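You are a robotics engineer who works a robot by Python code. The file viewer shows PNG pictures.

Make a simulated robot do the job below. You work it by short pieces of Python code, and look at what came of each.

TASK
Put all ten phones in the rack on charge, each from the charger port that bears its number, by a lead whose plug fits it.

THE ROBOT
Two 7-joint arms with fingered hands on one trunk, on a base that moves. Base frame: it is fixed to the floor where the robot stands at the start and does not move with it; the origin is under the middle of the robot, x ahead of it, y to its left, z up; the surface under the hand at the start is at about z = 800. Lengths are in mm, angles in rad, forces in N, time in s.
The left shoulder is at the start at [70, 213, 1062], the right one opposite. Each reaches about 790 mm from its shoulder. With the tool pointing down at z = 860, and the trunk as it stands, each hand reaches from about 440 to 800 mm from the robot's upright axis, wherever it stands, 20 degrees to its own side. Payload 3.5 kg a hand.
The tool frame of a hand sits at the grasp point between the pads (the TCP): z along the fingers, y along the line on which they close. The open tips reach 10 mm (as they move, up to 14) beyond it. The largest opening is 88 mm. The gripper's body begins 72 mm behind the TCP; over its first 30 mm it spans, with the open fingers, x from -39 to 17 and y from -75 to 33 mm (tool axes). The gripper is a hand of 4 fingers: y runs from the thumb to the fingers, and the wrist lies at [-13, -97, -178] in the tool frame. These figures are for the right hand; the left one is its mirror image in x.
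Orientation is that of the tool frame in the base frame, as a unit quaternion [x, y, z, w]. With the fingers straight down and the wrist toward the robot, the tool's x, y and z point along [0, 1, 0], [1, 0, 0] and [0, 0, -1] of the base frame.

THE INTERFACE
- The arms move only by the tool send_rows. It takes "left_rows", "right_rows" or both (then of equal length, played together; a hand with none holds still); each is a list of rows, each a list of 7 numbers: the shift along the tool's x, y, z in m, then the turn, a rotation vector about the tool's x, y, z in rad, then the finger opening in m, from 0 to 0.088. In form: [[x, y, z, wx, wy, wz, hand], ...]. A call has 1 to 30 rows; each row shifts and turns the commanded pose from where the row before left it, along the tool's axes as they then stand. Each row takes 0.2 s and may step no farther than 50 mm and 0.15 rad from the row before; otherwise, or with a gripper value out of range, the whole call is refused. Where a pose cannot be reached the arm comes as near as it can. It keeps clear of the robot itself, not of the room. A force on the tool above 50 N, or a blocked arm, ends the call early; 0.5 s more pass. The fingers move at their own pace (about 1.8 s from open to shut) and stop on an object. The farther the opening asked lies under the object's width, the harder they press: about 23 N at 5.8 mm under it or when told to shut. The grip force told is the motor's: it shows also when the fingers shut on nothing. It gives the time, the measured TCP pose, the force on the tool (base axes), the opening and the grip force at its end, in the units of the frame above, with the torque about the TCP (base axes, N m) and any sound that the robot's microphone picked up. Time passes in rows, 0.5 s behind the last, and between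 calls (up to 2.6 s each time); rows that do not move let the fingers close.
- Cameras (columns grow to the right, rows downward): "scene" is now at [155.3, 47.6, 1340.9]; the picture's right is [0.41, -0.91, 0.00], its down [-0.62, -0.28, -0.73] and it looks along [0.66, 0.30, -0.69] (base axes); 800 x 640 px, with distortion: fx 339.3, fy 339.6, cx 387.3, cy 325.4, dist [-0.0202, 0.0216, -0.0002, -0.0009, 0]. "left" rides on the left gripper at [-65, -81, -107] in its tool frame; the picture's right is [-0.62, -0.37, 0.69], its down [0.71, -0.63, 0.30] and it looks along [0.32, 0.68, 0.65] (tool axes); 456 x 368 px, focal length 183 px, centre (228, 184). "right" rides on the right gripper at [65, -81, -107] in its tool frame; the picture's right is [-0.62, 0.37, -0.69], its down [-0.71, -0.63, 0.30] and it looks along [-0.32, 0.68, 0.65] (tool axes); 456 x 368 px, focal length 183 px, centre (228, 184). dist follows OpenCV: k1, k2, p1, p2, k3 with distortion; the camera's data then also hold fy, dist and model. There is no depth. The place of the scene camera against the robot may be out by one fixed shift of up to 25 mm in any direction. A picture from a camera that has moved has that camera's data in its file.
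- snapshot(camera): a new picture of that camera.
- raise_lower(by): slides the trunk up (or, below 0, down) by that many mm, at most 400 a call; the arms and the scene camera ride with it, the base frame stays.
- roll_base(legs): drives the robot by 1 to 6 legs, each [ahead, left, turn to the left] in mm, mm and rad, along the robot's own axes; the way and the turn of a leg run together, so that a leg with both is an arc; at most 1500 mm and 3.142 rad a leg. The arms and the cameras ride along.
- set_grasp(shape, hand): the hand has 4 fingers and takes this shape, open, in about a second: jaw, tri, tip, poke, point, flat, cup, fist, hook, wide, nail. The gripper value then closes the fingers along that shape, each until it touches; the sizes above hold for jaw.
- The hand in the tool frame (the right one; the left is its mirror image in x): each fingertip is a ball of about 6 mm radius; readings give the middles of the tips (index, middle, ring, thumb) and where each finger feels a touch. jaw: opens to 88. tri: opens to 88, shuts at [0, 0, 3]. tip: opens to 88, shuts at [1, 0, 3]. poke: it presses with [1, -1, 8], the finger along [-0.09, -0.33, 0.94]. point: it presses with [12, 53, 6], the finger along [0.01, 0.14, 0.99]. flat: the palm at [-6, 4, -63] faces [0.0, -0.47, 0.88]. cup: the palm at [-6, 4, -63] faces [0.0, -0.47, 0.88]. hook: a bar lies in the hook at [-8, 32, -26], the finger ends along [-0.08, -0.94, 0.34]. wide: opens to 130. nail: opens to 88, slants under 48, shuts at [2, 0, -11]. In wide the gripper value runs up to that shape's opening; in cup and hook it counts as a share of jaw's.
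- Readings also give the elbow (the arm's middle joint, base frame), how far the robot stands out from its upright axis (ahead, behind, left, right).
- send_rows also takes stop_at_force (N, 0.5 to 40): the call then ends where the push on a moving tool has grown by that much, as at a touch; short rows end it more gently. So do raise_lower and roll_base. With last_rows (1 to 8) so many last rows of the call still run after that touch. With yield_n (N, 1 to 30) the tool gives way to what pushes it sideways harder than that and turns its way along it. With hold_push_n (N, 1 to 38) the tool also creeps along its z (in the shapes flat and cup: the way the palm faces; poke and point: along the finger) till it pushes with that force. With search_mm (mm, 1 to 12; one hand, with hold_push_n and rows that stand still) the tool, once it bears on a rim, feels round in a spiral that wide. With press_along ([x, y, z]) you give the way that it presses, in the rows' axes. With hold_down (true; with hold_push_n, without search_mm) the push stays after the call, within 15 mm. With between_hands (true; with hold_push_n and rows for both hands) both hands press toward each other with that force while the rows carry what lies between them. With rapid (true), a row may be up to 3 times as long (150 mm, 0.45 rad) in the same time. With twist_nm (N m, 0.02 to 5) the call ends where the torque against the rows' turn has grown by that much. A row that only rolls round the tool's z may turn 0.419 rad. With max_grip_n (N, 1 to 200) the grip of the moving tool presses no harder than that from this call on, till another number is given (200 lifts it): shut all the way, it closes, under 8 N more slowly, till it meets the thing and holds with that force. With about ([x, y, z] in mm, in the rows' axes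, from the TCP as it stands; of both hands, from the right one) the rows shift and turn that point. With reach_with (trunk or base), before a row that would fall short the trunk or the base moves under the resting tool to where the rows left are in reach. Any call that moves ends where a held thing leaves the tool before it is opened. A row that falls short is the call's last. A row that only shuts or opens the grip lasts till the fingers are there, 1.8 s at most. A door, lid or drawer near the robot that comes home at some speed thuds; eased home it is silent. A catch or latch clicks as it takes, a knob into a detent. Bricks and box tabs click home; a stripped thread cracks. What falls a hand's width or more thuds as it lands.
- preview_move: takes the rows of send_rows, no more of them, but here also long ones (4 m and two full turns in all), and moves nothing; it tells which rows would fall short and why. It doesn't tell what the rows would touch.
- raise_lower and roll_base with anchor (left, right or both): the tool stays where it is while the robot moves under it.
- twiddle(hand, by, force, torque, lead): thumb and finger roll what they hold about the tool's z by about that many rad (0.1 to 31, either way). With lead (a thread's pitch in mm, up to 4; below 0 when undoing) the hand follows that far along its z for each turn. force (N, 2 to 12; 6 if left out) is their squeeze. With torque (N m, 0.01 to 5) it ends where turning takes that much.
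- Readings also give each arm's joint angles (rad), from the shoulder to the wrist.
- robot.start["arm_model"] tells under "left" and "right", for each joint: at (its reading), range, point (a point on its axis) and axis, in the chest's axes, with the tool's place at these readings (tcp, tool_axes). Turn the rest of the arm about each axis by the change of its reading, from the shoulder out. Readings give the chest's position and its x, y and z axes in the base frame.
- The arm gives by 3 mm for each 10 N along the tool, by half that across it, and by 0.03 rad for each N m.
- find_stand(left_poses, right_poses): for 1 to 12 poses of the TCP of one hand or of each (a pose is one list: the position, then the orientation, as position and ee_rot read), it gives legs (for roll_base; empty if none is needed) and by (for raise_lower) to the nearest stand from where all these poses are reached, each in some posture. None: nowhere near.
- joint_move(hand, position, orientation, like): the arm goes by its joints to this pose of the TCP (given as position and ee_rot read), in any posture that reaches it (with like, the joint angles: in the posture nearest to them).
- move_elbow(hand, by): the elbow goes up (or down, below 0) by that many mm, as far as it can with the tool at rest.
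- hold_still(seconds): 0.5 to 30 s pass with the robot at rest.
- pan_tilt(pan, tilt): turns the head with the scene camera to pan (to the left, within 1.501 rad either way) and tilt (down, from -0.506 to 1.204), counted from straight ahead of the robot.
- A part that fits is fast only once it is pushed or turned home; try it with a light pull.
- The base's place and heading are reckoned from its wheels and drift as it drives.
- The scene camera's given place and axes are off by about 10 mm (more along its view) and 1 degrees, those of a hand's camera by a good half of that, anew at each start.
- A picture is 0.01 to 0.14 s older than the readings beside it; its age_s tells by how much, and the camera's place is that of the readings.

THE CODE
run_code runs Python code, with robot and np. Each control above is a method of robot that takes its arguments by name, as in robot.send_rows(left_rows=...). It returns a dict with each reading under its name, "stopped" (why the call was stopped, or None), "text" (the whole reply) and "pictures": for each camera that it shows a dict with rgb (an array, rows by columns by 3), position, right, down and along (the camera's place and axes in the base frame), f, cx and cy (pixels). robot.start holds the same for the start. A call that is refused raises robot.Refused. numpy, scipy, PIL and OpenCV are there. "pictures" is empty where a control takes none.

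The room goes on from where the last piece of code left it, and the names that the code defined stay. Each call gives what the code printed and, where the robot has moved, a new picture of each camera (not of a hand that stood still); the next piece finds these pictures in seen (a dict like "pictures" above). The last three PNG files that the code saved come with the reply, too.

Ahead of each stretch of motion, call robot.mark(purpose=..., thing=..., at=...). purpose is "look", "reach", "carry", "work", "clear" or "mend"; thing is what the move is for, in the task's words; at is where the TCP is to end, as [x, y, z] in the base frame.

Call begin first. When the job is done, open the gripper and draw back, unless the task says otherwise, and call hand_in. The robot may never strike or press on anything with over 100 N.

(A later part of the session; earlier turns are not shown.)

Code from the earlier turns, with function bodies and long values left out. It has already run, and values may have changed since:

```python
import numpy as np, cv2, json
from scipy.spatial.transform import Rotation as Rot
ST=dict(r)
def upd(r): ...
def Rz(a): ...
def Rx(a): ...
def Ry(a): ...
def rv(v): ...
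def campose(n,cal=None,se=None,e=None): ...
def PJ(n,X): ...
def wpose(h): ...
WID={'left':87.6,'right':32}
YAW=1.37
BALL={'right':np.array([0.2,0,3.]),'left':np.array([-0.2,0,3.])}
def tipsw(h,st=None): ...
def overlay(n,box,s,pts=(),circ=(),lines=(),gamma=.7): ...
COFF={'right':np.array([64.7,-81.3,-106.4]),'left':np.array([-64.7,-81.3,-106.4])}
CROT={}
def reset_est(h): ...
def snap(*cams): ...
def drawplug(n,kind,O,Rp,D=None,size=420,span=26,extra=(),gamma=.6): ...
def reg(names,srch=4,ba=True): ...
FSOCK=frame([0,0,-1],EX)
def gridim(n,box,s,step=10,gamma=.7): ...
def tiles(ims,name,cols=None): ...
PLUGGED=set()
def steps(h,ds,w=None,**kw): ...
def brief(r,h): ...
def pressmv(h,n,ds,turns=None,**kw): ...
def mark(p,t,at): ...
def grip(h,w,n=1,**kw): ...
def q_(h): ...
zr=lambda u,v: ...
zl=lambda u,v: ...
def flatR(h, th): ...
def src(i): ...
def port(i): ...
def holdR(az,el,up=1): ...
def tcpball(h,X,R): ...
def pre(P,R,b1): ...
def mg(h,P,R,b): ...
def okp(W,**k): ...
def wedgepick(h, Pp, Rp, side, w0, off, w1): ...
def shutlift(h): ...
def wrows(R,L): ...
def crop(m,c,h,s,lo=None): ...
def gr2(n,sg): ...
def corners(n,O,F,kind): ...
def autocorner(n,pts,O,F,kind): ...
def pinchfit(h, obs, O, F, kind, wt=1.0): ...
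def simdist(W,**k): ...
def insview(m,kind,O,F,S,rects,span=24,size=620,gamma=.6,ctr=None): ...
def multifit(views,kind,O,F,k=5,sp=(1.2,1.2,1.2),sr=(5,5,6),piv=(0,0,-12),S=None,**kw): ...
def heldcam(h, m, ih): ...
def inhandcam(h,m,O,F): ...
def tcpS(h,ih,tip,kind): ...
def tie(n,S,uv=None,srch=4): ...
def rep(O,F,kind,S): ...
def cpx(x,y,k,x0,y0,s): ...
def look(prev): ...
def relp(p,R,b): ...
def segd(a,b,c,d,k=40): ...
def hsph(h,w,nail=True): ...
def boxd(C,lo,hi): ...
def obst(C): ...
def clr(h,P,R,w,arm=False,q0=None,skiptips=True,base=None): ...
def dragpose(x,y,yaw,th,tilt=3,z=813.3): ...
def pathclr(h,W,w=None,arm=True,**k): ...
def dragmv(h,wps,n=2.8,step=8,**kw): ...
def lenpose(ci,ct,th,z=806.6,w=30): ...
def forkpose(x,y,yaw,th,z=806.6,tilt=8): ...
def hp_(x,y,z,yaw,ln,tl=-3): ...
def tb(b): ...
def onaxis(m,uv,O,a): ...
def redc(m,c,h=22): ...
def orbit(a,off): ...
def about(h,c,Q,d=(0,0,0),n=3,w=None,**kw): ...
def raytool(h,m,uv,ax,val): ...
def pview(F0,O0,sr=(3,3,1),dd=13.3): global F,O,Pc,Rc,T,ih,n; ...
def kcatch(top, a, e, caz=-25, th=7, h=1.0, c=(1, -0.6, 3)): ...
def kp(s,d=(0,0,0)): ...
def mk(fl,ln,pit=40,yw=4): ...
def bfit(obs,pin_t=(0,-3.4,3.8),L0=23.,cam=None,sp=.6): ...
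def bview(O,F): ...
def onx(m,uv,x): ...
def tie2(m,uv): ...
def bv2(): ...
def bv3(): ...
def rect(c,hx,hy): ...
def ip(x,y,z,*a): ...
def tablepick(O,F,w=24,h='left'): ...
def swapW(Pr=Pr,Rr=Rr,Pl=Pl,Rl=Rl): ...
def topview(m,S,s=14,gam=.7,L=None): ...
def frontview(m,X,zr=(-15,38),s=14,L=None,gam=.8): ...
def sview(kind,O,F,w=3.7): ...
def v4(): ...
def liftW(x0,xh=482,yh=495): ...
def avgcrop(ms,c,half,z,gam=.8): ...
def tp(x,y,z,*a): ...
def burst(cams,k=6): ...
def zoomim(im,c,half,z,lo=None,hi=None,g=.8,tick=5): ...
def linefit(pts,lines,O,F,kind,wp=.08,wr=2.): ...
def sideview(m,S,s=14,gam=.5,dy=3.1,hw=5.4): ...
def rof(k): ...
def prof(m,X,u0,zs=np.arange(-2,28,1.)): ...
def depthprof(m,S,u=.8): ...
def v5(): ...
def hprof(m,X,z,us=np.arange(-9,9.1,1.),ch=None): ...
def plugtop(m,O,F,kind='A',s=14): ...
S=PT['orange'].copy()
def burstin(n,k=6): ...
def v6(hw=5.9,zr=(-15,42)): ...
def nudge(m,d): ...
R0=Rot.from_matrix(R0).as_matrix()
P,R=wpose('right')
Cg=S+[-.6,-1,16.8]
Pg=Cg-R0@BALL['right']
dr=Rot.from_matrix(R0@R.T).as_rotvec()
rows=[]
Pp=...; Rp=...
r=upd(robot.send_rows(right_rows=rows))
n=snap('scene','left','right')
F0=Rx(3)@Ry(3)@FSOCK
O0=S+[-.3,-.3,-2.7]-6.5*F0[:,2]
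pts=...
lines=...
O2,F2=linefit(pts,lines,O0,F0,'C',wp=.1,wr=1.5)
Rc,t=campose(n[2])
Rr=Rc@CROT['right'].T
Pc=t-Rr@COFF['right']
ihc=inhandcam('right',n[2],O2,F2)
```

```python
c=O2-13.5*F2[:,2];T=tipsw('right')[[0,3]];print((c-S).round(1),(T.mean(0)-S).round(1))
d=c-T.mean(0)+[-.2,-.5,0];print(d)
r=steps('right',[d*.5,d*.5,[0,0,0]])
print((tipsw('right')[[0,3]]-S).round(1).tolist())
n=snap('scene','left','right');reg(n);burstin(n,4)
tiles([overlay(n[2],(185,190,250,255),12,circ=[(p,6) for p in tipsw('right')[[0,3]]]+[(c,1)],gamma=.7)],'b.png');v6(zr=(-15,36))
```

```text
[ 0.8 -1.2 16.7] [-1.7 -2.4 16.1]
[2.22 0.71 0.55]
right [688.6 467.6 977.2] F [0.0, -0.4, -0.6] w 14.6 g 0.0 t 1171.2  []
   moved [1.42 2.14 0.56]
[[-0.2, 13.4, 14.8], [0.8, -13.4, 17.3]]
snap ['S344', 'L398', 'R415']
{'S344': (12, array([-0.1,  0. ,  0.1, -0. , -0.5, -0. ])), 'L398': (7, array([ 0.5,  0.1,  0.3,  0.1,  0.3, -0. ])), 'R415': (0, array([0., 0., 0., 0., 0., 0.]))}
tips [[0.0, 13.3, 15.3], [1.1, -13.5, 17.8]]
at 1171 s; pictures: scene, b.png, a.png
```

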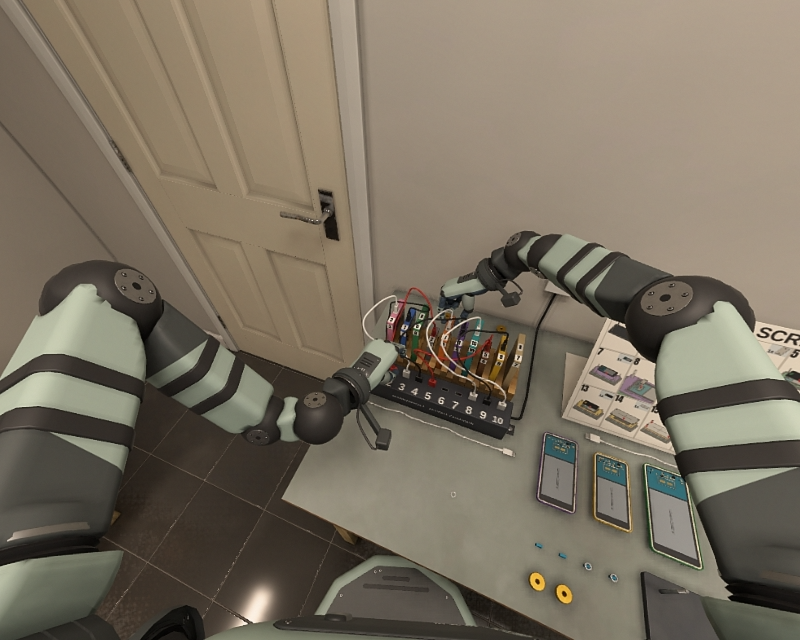

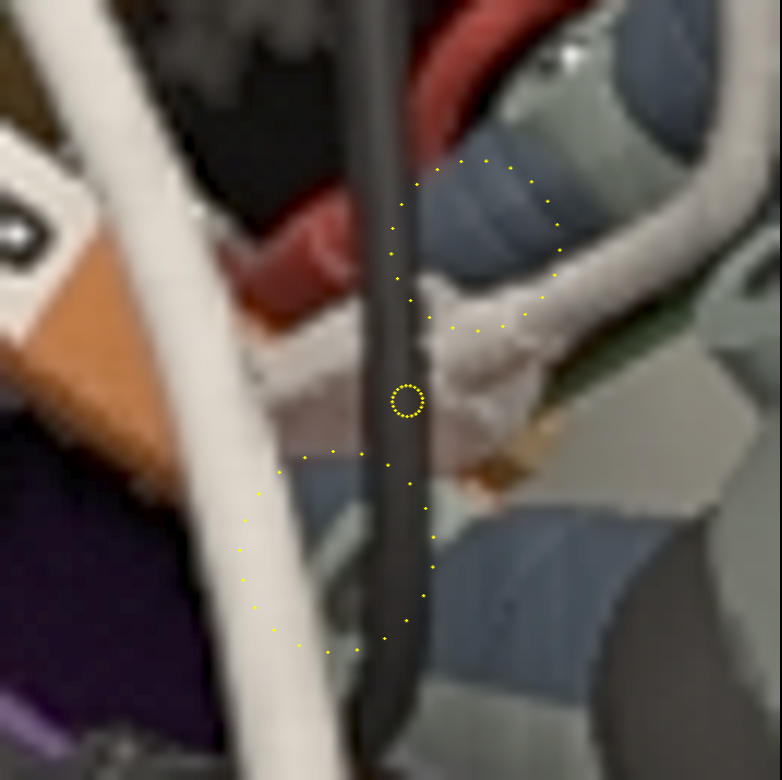

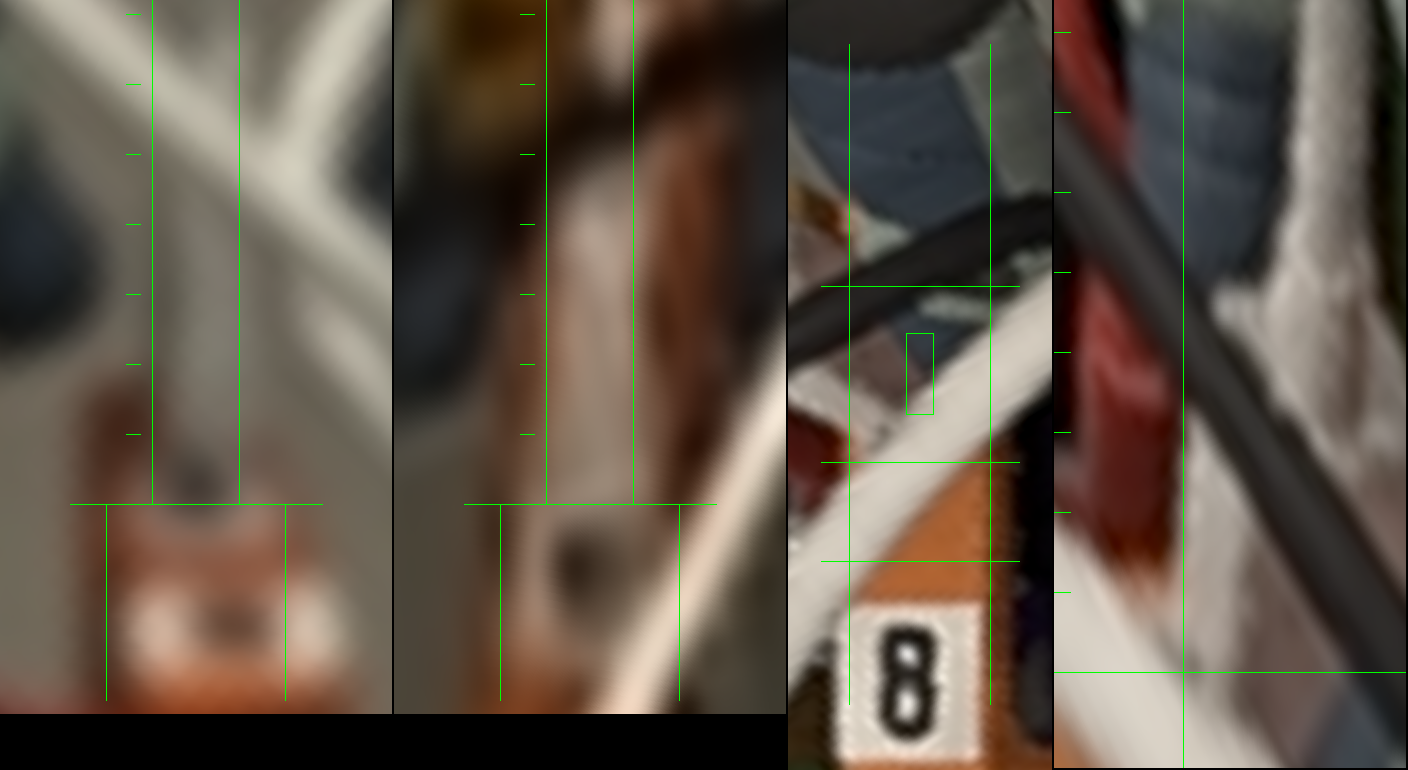

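```python
mark('work','phone plug into phone 8',wpose('right')[0]-[0,0,5])
r=grip('right',0,1,max_grip_n=6)
r=pressmv('right',5.5,[[0,0,-.5]]*2+[[0,0,0]]*4,turns=[(.8,0,0)]*2+[(0,0,0)]*4,max_grip_n=9)
n=snap('scene','left','right');reg(n);burstin(n,5);print(ST['right_fingertips'])
v6(zr=(-15,36));tiles([gridim(n[2],(185,200,240,250),16,5,gamma=.7),gridim(n[1],(252,154,284,182),24,5,gamma=1.3)],'b.png')
```

```text
right [688.9 467.5 977.7] F [0.3, 0.4, -0.4] w 5.2 g 5.6 t 1172.5  ['right_mean force: [0.28, 0.06, 0.27]', 'right_touch: [[0.5, 0.5, 3.4], -, -, [0.2, -6.1, 2.4]]']
   tips [[0.3, 5.1, 3.0], [-6.7, -3.1, -43.0], [-20.9, -6.6, -50.3], [0.0, -9.8, 1.9]]
right [690.5 466.2 976.6] F [0.1, -0.3, 5.7] w 3.1 g 9.1 t 1173.9  ['right_mean force: [0.16, 0.15, 5.61]', 'right_touch: [[1.7, 1.3, 3.3], -, -, [-0.6, -6.6, 2.0]]']
   moved [ 1.63 -1.3  -1.11]
snap ['S345', 'L399', 'R416']
{'S345': (12, array([-0.1,  0. ,  0. , -0. , -0.6, -0.1])), 'L399': (7, array([ 0.5,  0.1, -0. , -0. ,  0.6, -0. ])), 'R416': (0, array([0., 0., 0., 0., 0., 0.]))}
[[0.7, 4.2, 2.7], [-6.4, -1.3, -49.1], [-21.1, -3.6, -55.1], [0.0, -9.8, 1.9]]
tips [[1.2, 3.4, 15.9], [2.5, -10.6, 16.1]]
at 1174 s; pictures: scene, right, a.png, b.png
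```

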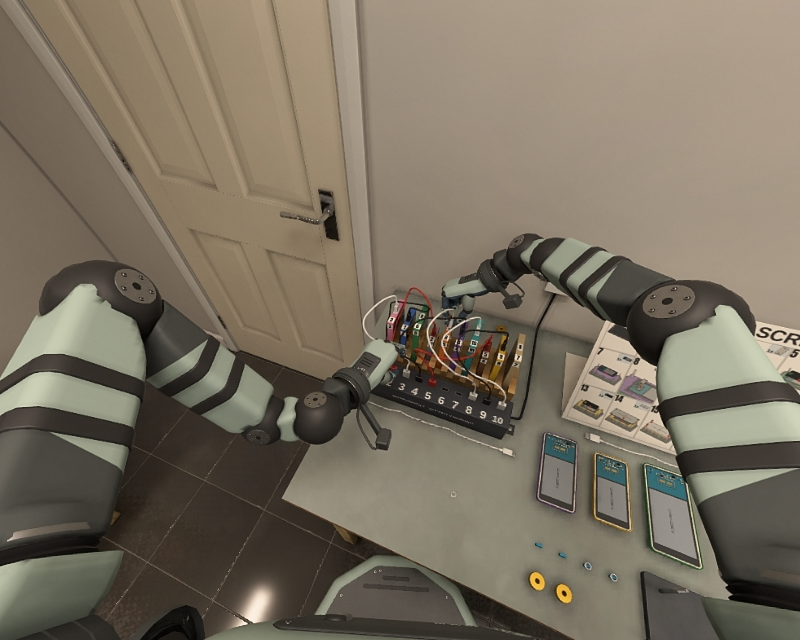

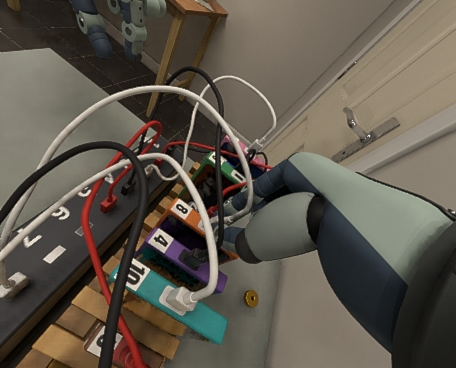

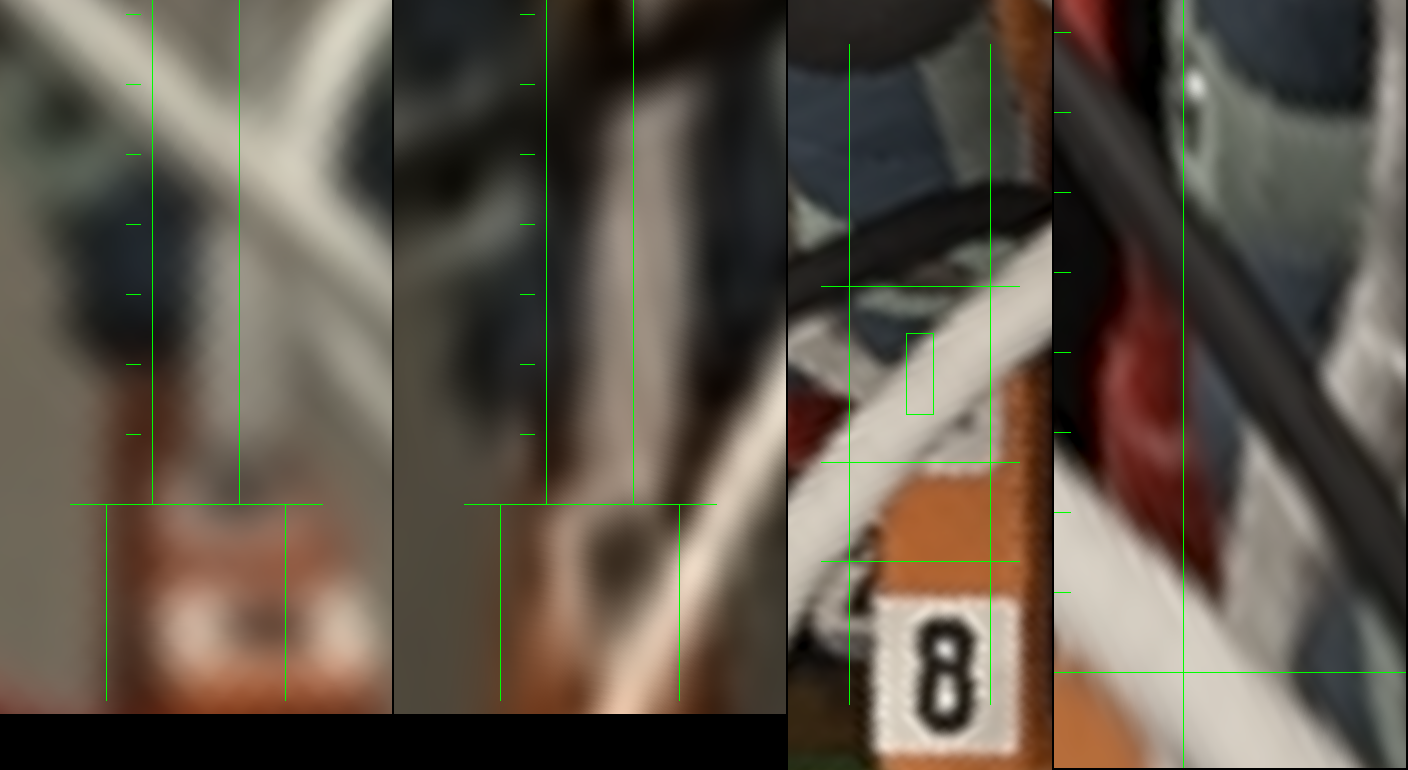

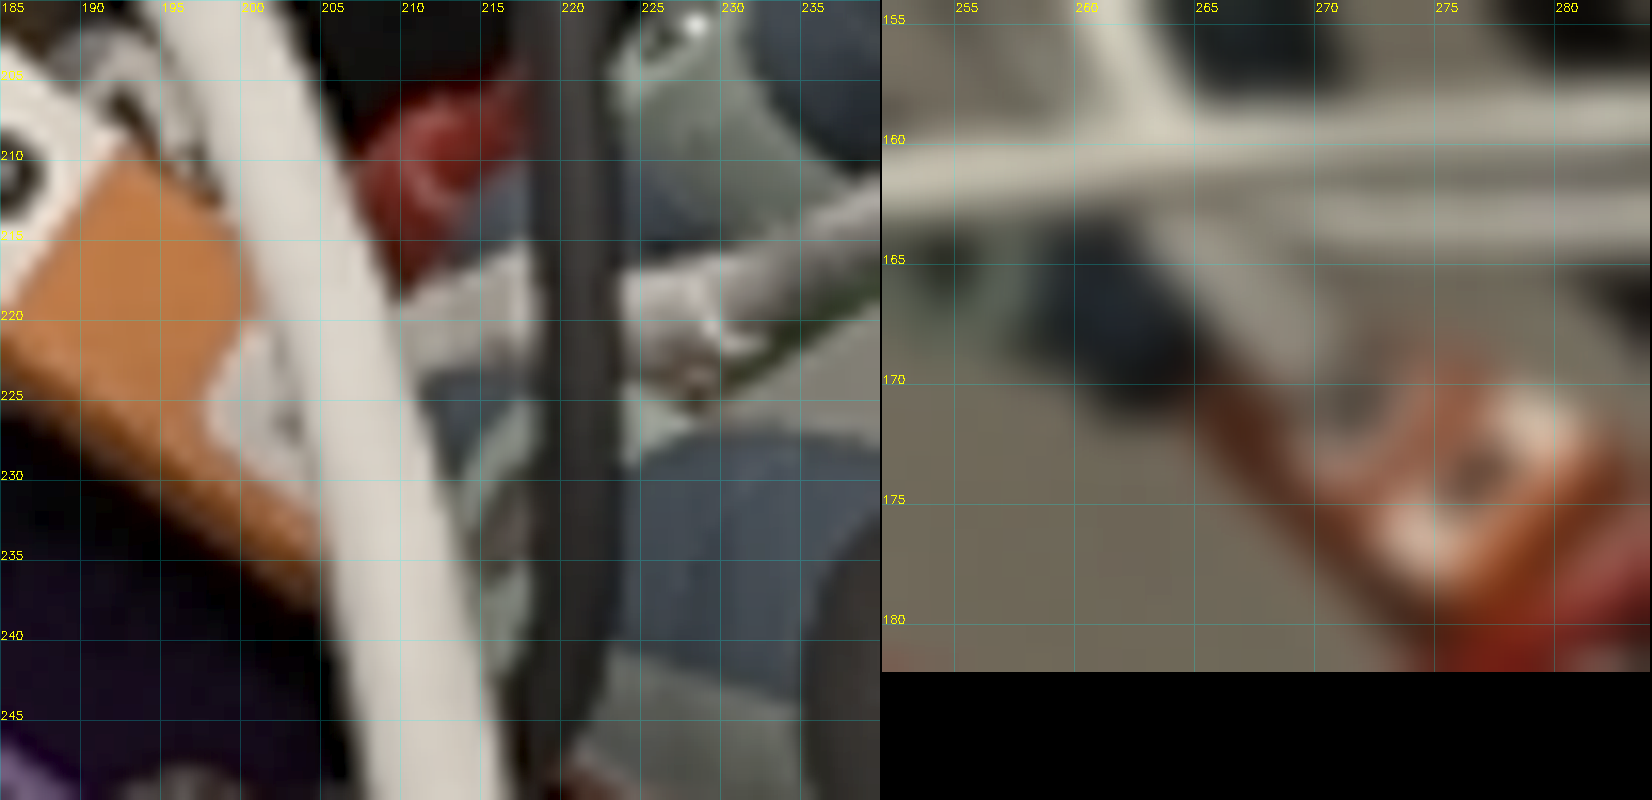

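```python
r=pressmv('right',7,[[-.45,.6,0]]*4+[[0,0,0]]*3,max_grip_n=13)
n=snap('scene','left','right');reg(n);burstin(n,5);print(ST['right_fingertips'])
v6(zr=(-15,36))
```

```text
right [688.  467.9 975.3] F [1.7, -0.6, 7.8] w 3.2 g 13.1 t 1175.8  ['right_mean force: [1.45, 0.47, 6.96]', 'right_touch: [[1.7, 1.6, 3.1], -, -, [0.6, -5.0, 2.1]]']
   moved [-2.25  1.87 -1.24]
snap ['S346', 'L400', 'R417']
{'S346': (12, array([-0.1,  0. ,  0. ,  0.1, -0.7, -0.1])), 'L400': (7, array([ 0.5,  0. , -0.1,  0. ,  0.5, -0.1])), 'R417': (0, array([0., 0., 0., 0., 0., 0.]))}
[[2.1, 4.6, 4.0], [-6.4, -1.3, -49.1], [-21.1, -3.6, -55.1], [0.9, -8.2, 1.8]]
tips [[-1.6, 6.2, 13.8], [0.3, -6.6, 15.2]]
at 1176 s; pictures: scene, a.png
```

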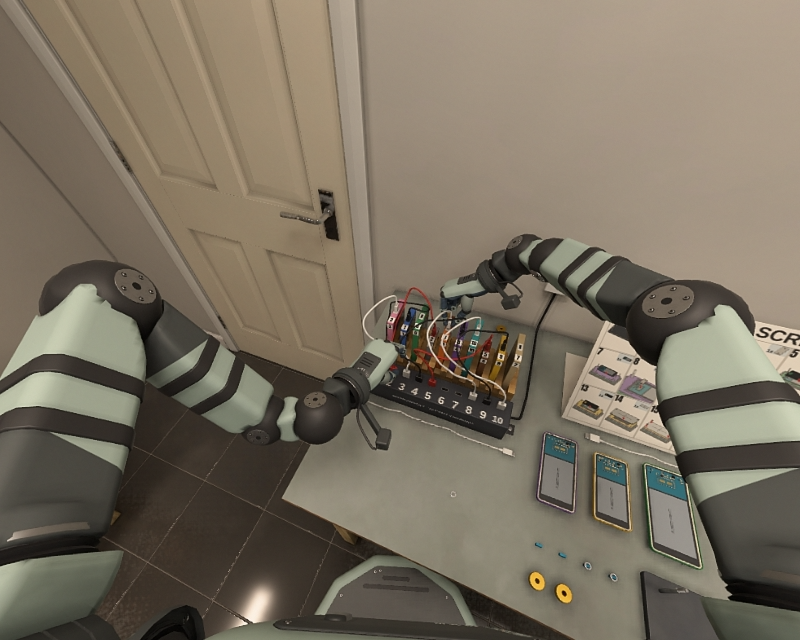

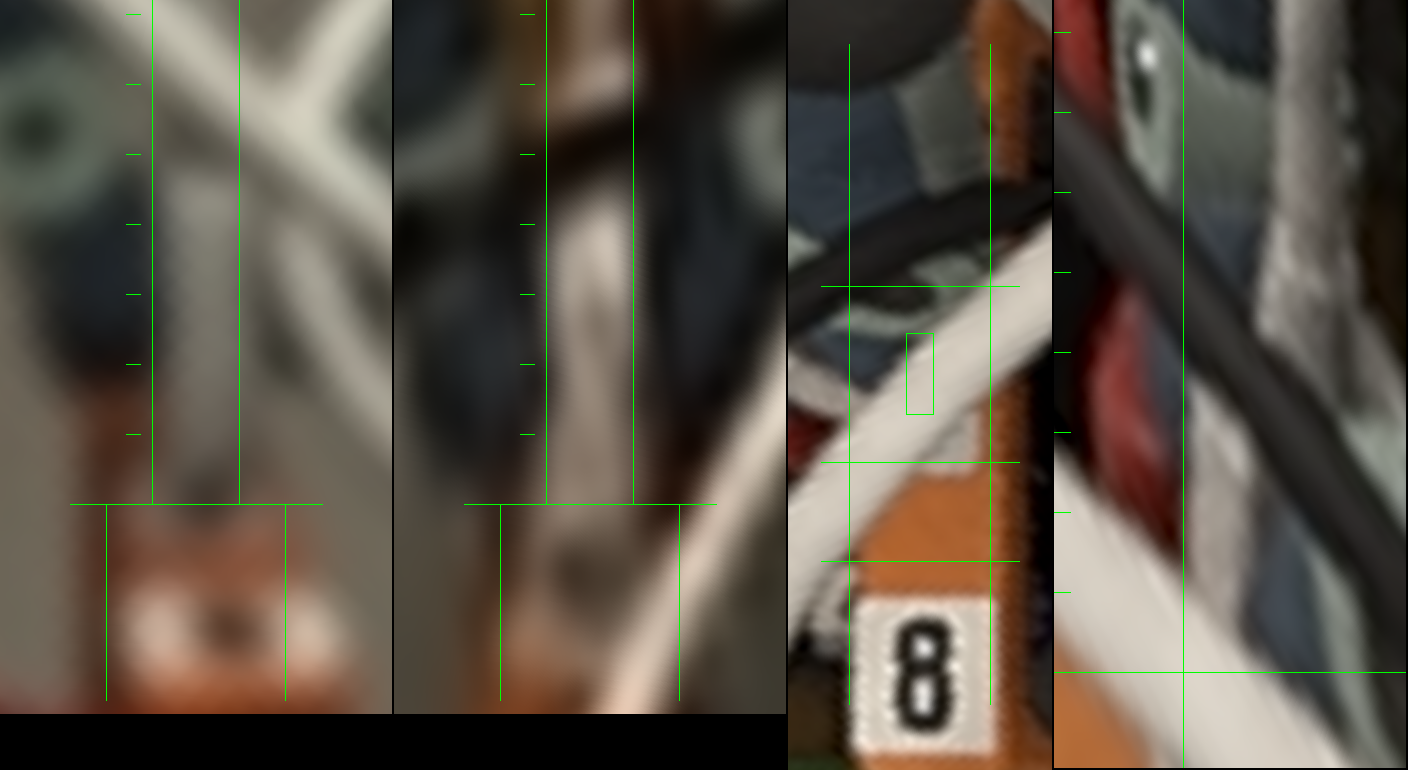

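```python
r=pressmv('right',14.5,[[.15,-.25,0]]*3+[[0,0,0]]*6,turns=[(.8,0,0)]*3+[(0,0,0)]*6,max_grip_n=21)
print(r['text'][-400:] if 'snap' in r['text'] or 'click' in r['text'] else 'no sound')
n=snap('scene','left','right');reg(n);burstin(n,5);print(ST['right_fingertips'])
v6(zr=(-15,36))
```

```text
right [688.7 468.3 970.9] F [-2.6, -1.1, 14.3] w 2.3 g 20.7 t 1177.8  ['right_mean force: [-0.49, 0.11, 12.53]', 'right_touch: [[1.0, 1.9, 3.5], -, -, [1.3, -4.8, 2.3]]', 'heard: snap']
   moved [-0.35 -0.2  -4.37]
right_elbow: [525.1, 219.7, 1255.3]
right joints allow a turn about the tool's z of: [2.094, -0.175]
trunk travel left (down, up): [-829.0, 11.0]
robot x, y, heading: [93.3, 346.8, 0.354]
stands out: [669.0, 265.0, 373.0, 343.0]
chest position: [93.1, 346.2, 1265.9]
chest axes: [[0.9364, 0.3508, -0.0015], [-0.3508, 0.9364, -0.0003], [0.0013, 0.0008, 1.0]]
head pan, tilt: [0.051, 0.899]
heard: snap
snap ['S347', 'L401', 'R418']
{'S347': (12, array([-0.1, -0. , -0. ,  0.1, -0.6,  0.1])), 'L401': (7, array([ 0.5, -0.1, -0.6, -0.4,  0.7, -0.7])), 'R418': (0, array([0., 0., 0., 0., 0., 0.]))}
[[0.5, 5.0, 3.2], [-6.4, -1.3, -49.1], [-21.1, -3.6, -55.1], [0.6, -8.1, 0.8]]
tips [[-0.1, 6.8, 9.7], [0.7, -6.4, 11.1]]
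at 1178 s; pictures: scene, right, a.png
```

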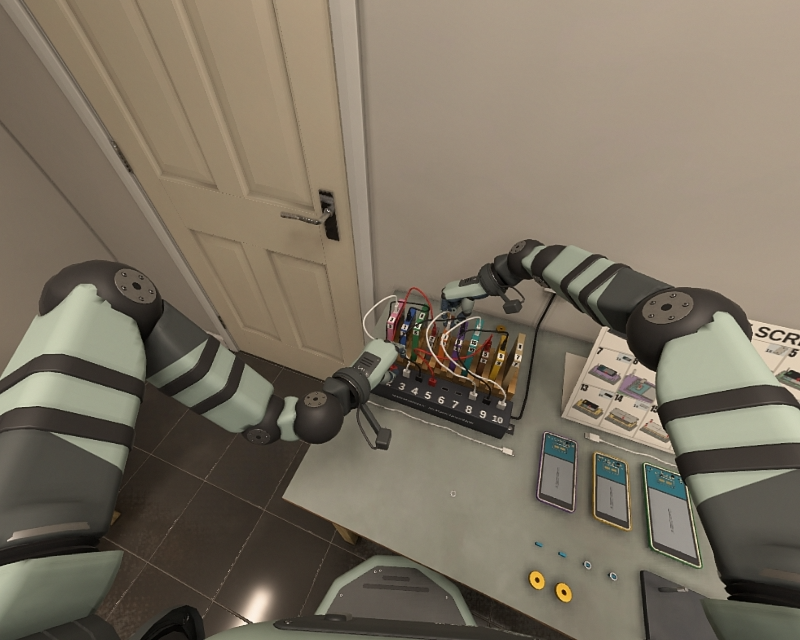

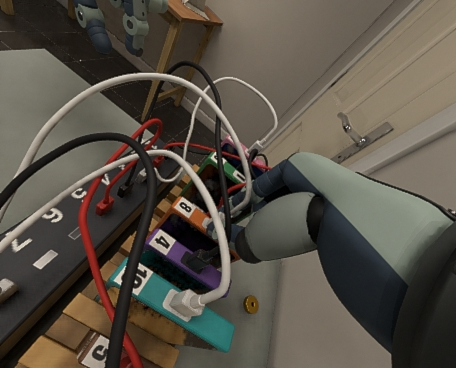

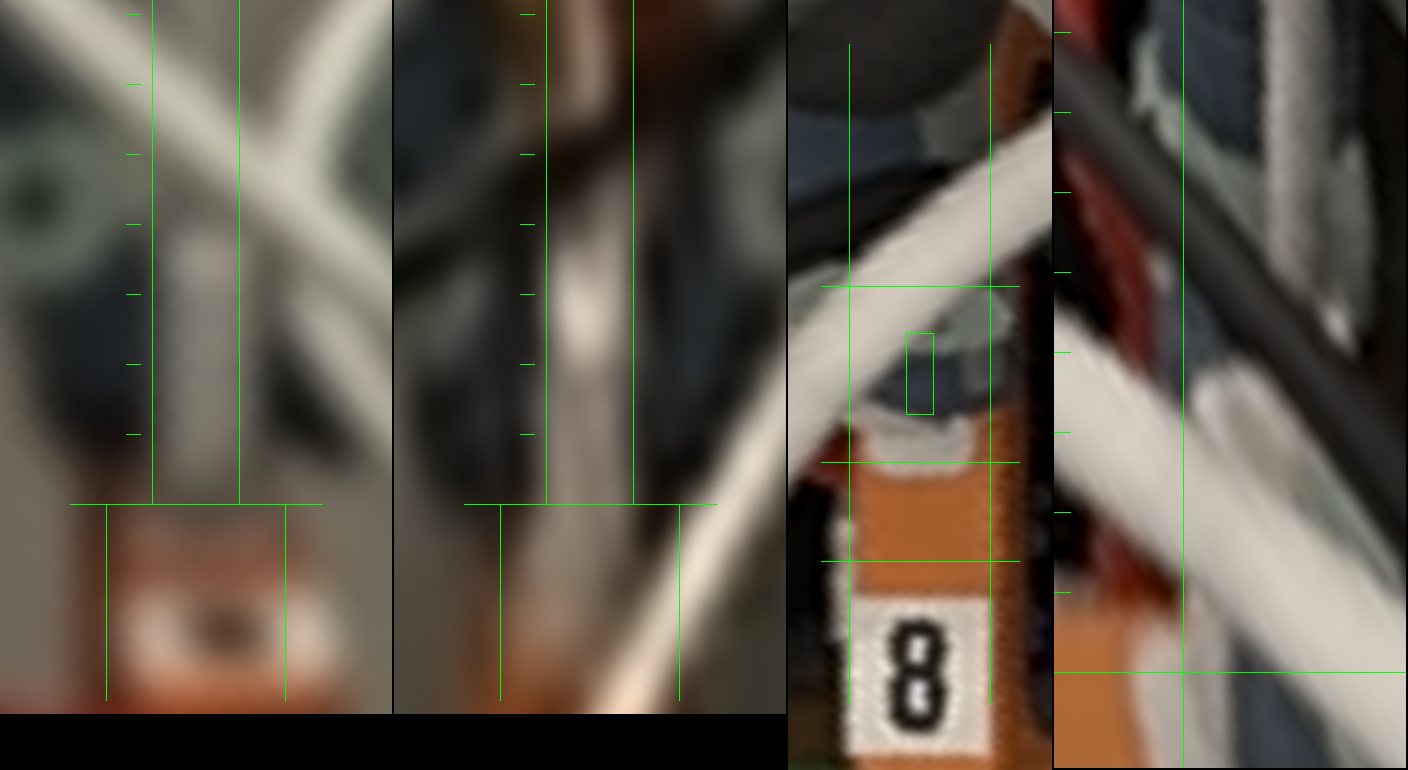

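```python
PLUGGED=set(PLUGGED)|{'orange'} if isinstance(PLUGGED,set) else PLUGGED
print(type(PLUGGED),PLUGGED)
r=steps('right',[[0,.5,3.4],[0,.5,3.0],[0,.3,2.2],[0,.1,1.0],[0,0,0],[0,0,0],[0,0,0]],max_grip_n=12)
n=snap('scene','left','right');reg(n);burstin(n,4);v6(zr=(-15,36))
```

```text
<class 'set'> {'yellow', 'blue', 'brown', 'orange', 'pink', 'teal', 'purple', 'grey'}
right [688.4 468.6 972.1] F [0.9, 0.5, 1.8] w 1.0 g 12.1 t 1179.4  ['right_mean force: [-0.01, 0.11, 1.46]', 'right_touch: [[1.0, 1.9, 4.1], -, -, [-0.1, -5.2, 2.3]]']
   moved [-0.43  0.09  1.51]
snap ['S348', 'L402', 'R419']
{'S348': (12, array([-0.1,  0. ,  0. , -0. , -0.6, -0. ])), 'L402': (7, array([ 0.1, -0. ,  0.5, -0. , -0.4, -0.5])), 'R419': (0, array([0., 0., 0., 0., 0., 0.]))}
tips [[-1.8, 6.5, 10.0], [-0.0, -7.1, 10.9]]
at 1179 s; pictures: scene, a.png
```

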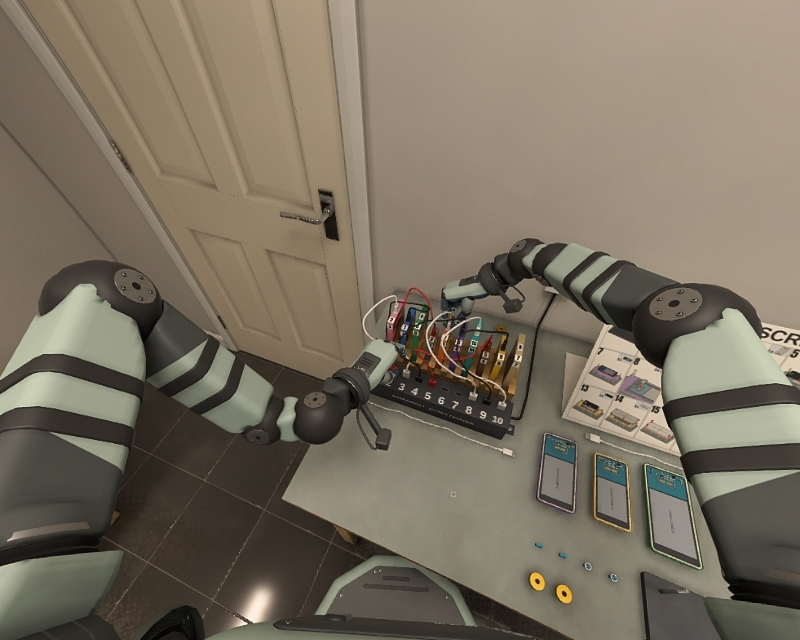

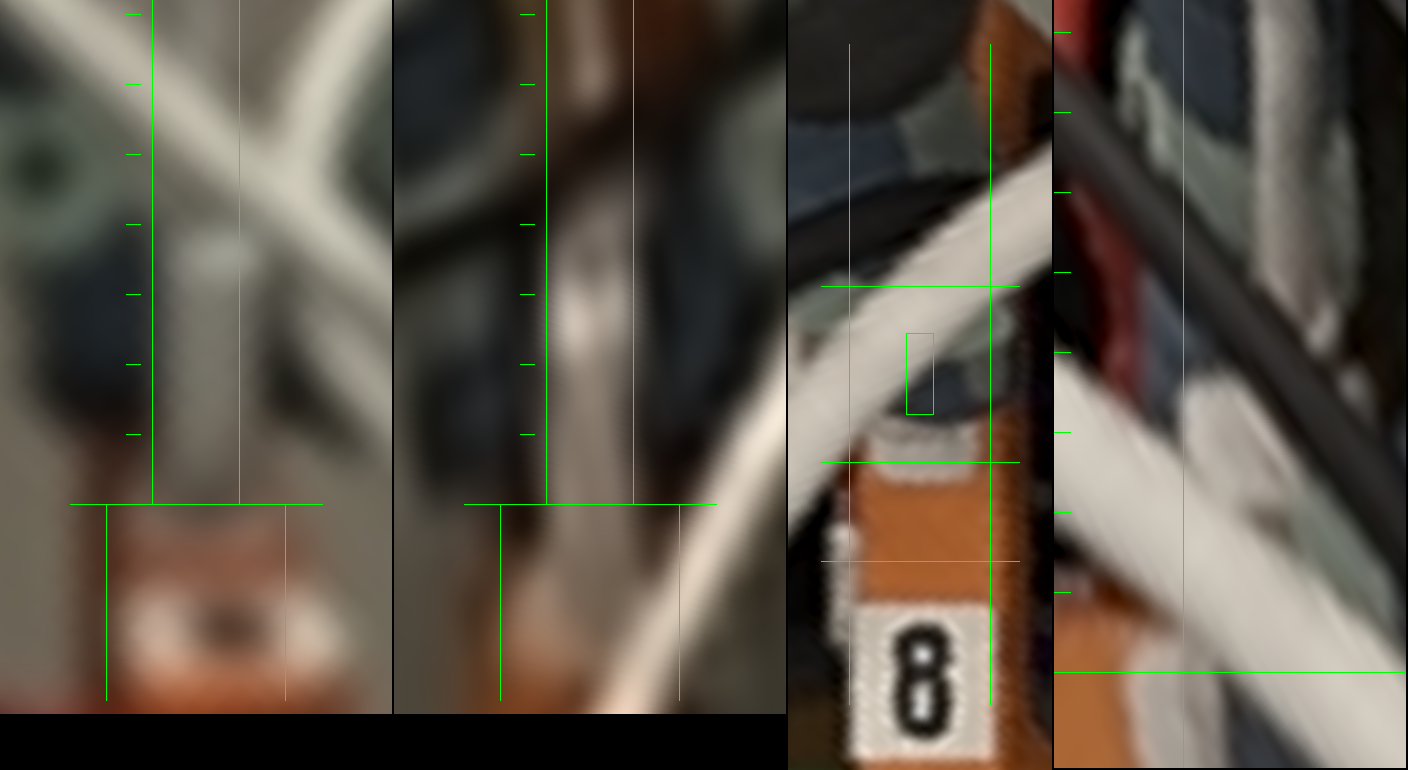

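```python
r=steps('right',[[0,.2,1.9],[0,0,0],[0,0,0],[0,0,0]])
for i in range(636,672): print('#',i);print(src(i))
```

```text
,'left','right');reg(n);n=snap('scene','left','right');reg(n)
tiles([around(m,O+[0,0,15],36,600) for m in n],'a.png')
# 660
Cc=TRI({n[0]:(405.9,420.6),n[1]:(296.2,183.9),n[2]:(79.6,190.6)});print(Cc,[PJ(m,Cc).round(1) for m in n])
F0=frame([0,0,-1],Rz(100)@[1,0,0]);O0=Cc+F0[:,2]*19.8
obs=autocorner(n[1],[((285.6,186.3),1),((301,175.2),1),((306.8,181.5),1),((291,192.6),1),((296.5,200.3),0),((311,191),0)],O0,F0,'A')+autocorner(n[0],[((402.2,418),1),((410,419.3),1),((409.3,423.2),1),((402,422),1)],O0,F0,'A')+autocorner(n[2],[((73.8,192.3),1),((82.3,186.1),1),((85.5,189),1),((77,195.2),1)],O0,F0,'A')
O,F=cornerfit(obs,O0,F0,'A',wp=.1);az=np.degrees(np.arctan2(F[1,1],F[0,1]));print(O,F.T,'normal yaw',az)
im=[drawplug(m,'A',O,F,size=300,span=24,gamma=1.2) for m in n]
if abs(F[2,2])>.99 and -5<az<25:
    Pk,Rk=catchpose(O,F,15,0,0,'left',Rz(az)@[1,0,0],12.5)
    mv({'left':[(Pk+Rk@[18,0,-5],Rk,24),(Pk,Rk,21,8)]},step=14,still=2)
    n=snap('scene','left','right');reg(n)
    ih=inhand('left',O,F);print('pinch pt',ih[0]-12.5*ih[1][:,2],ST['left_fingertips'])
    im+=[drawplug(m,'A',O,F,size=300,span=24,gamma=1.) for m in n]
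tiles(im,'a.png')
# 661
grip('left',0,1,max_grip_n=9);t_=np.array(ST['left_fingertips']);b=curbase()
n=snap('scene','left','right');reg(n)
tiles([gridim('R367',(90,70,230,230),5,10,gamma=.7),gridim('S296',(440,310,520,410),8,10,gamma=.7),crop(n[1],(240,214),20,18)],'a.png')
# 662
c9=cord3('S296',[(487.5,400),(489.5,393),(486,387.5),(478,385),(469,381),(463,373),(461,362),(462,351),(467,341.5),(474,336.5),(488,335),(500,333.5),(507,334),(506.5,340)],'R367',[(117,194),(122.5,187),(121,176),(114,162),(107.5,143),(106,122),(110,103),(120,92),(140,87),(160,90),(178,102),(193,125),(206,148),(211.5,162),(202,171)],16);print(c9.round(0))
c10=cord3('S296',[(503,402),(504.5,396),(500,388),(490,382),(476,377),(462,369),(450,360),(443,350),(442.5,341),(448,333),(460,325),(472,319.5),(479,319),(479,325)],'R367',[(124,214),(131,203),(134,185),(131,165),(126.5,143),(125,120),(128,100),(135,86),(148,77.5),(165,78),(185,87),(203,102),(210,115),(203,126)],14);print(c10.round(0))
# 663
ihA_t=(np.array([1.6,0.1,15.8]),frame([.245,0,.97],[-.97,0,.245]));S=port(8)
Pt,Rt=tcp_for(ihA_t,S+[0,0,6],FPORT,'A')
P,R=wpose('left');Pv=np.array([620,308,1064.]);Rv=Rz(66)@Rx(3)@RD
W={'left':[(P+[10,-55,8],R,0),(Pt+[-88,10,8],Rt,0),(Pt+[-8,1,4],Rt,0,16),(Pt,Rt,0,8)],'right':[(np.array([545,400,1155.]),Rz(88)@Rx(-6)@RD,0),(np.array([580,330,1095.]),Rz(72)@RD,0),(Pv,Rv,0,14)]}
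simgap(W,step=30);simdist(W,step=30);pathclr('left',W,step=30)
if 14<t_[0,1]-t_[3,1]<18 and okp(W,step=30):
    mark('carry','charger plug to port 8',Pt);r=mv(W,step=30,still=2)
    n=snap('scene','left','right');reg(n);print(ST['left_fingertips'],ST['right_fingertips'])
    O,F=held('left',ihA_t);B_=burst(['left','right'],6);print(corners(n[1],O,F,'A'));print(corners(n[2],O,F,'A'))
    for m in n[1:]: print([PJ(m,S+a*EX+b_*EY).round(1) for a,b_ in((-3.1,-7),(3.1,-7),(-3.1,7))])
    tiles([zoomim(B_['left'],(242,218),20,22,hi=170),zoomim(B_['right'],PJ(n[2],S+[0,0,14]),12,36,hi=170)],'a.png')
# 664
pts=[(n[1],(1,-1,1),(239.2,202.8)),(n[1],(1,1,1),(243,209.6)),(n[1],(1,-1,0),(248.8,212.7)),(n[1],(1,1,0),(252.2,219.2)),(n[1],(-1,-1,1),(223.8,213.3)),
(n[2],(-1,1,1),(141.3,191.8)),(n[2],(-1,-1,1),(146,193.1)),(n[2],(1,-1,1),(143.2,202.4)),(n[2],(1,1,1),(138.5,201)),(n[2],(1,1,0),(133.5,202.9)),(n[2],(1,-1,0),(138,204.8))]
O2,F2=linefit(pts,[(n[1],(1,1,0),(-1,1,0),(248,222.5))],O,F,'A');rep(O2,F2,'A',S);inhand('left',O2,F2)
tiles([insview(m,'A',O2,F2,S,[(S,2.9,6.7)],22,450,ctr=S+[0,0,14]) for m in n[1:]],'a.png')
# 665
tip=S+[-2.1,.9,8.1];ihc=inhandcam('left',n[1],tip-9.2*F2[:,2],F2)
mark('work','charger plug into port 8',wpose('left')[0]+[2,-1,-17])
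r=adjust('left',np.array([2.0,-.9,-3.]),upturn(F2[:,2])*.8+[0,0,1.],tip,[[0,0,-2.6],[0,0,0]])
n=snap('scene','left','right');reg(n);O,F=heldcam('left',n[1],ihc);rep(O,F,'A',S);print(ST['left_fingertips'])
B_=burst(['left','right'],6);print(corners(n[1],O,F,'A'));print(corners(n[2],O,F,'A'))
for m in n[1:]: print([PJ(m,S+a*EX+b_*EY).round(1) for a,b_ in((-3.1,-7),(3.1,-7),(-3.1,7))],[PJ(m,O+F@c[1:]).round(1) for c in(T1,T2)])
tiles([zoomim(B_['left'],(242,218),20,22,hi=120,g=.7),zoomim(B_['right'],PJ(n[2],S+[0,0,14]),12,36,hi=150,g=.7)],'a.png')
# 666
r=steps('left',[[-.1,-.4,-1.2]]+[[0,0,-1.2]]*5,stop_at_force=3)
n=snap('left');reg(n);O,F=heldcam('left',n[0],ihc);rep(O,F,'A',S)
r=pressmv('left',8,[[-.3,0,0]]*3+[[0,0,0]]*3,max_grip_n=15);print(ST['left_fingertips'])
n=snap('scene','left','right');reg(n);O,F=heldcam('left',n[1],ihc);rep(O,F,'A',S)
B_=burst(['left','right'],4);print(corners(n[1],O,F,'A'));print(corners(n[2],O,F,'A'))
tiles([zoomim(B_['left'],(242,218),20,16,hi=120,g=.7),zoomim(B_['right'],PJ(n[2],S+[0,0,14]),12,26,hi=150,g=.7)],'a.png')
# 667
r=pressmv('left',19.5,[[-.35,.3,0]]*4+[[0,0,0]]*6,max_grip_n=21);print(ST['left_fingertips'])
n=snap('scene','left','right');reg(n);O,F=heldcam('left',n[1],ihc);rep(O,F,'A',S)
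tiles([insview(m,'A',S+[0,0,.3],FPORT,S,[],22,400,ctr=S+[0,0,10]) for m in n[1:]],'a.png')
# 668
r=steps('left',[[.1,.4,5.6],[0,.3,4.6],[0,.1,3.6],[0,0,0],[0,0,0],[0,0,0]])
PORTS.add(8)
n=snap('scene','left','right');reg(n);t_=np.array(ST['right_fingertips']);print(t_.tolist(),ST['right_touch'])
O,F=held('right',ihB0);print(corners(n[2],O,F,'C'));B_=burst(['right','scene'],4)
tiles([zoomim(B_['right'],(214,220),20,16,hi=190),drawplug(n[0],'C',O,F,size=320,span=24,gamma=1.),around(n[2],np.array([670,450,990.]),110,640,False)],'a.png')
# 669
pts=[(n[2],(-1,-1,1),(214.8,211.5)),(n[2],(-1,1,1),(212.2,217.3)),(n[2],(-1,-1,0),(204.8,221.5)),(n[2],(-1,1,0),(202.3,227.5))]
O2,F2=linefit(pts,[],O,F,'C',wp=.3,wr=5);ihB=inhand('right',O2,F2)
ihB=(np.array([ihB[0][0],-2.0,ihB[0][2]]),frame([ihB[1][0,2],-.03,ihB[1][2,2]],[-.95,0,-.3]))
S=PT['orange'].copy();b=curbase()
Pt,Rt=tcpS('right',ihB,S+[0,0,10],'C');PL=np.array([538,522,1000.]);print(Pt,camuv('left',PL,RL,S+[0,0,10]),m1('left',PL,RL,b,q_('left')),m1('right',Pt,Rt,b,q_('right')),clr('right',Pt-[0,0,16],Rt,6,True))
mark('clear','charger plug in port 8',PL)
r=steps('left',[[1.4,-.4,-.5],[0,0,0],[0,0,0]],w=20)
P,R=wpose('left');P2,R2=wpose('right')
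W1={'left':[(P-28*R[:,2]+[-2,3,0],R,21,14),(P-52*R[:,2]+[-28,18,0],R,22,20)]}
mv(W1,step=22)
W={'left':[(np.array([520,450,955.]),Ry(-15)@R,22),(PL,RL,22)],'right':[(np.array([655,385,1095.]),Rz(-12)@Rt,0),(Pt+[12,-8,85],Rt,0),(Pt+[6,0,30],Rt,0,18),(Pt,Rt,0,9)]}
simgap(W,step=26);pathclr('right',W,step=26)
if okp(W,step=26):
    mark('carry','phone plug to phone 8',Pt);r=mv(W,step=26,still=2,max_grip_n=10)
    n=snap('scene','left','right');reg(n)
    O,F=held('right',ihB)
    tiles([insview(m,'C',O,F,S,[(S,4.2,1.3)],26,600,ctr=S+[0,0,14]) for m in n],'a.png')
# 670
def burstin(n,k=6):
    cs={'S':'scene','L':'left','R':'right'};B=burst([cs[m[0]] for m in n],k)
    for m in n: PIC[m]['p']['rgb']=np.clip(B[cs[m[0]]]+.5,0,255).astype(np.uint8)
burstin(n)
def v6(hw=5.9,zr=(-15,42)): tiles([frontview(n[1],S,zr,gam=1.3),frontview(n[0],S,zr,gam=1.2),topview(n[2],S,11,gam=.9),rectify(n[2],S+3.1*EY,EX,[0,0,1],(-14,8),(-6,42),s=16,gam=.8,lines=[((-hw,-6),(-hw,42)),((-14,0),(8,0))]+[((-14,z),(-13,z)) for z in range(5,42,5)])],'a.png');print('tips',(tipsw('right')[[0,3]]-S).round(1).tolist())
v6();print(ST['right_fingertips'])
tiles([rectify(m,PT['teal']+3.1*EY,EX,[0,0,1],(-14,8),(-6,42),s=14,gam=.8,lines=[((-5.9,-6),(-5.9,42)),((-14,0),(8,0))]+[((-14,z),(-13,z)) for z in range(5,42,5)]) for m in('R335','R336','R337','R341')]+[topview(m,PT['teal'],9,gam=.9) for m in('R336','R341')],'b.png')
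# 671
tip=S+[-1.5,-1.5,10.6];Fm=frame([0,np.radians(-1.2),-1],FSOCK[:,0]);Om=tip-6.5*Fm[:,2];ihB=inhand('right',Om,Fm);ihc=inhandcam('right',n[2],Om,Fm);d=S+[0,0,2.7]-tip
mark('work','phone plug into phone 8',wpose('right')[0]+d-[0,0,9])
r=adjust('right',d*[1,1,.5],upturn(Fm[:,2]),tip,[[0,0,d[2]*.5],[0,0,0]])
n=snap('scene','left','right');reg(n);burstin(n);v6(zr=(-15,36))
at 1181 s; pictures: scene
```

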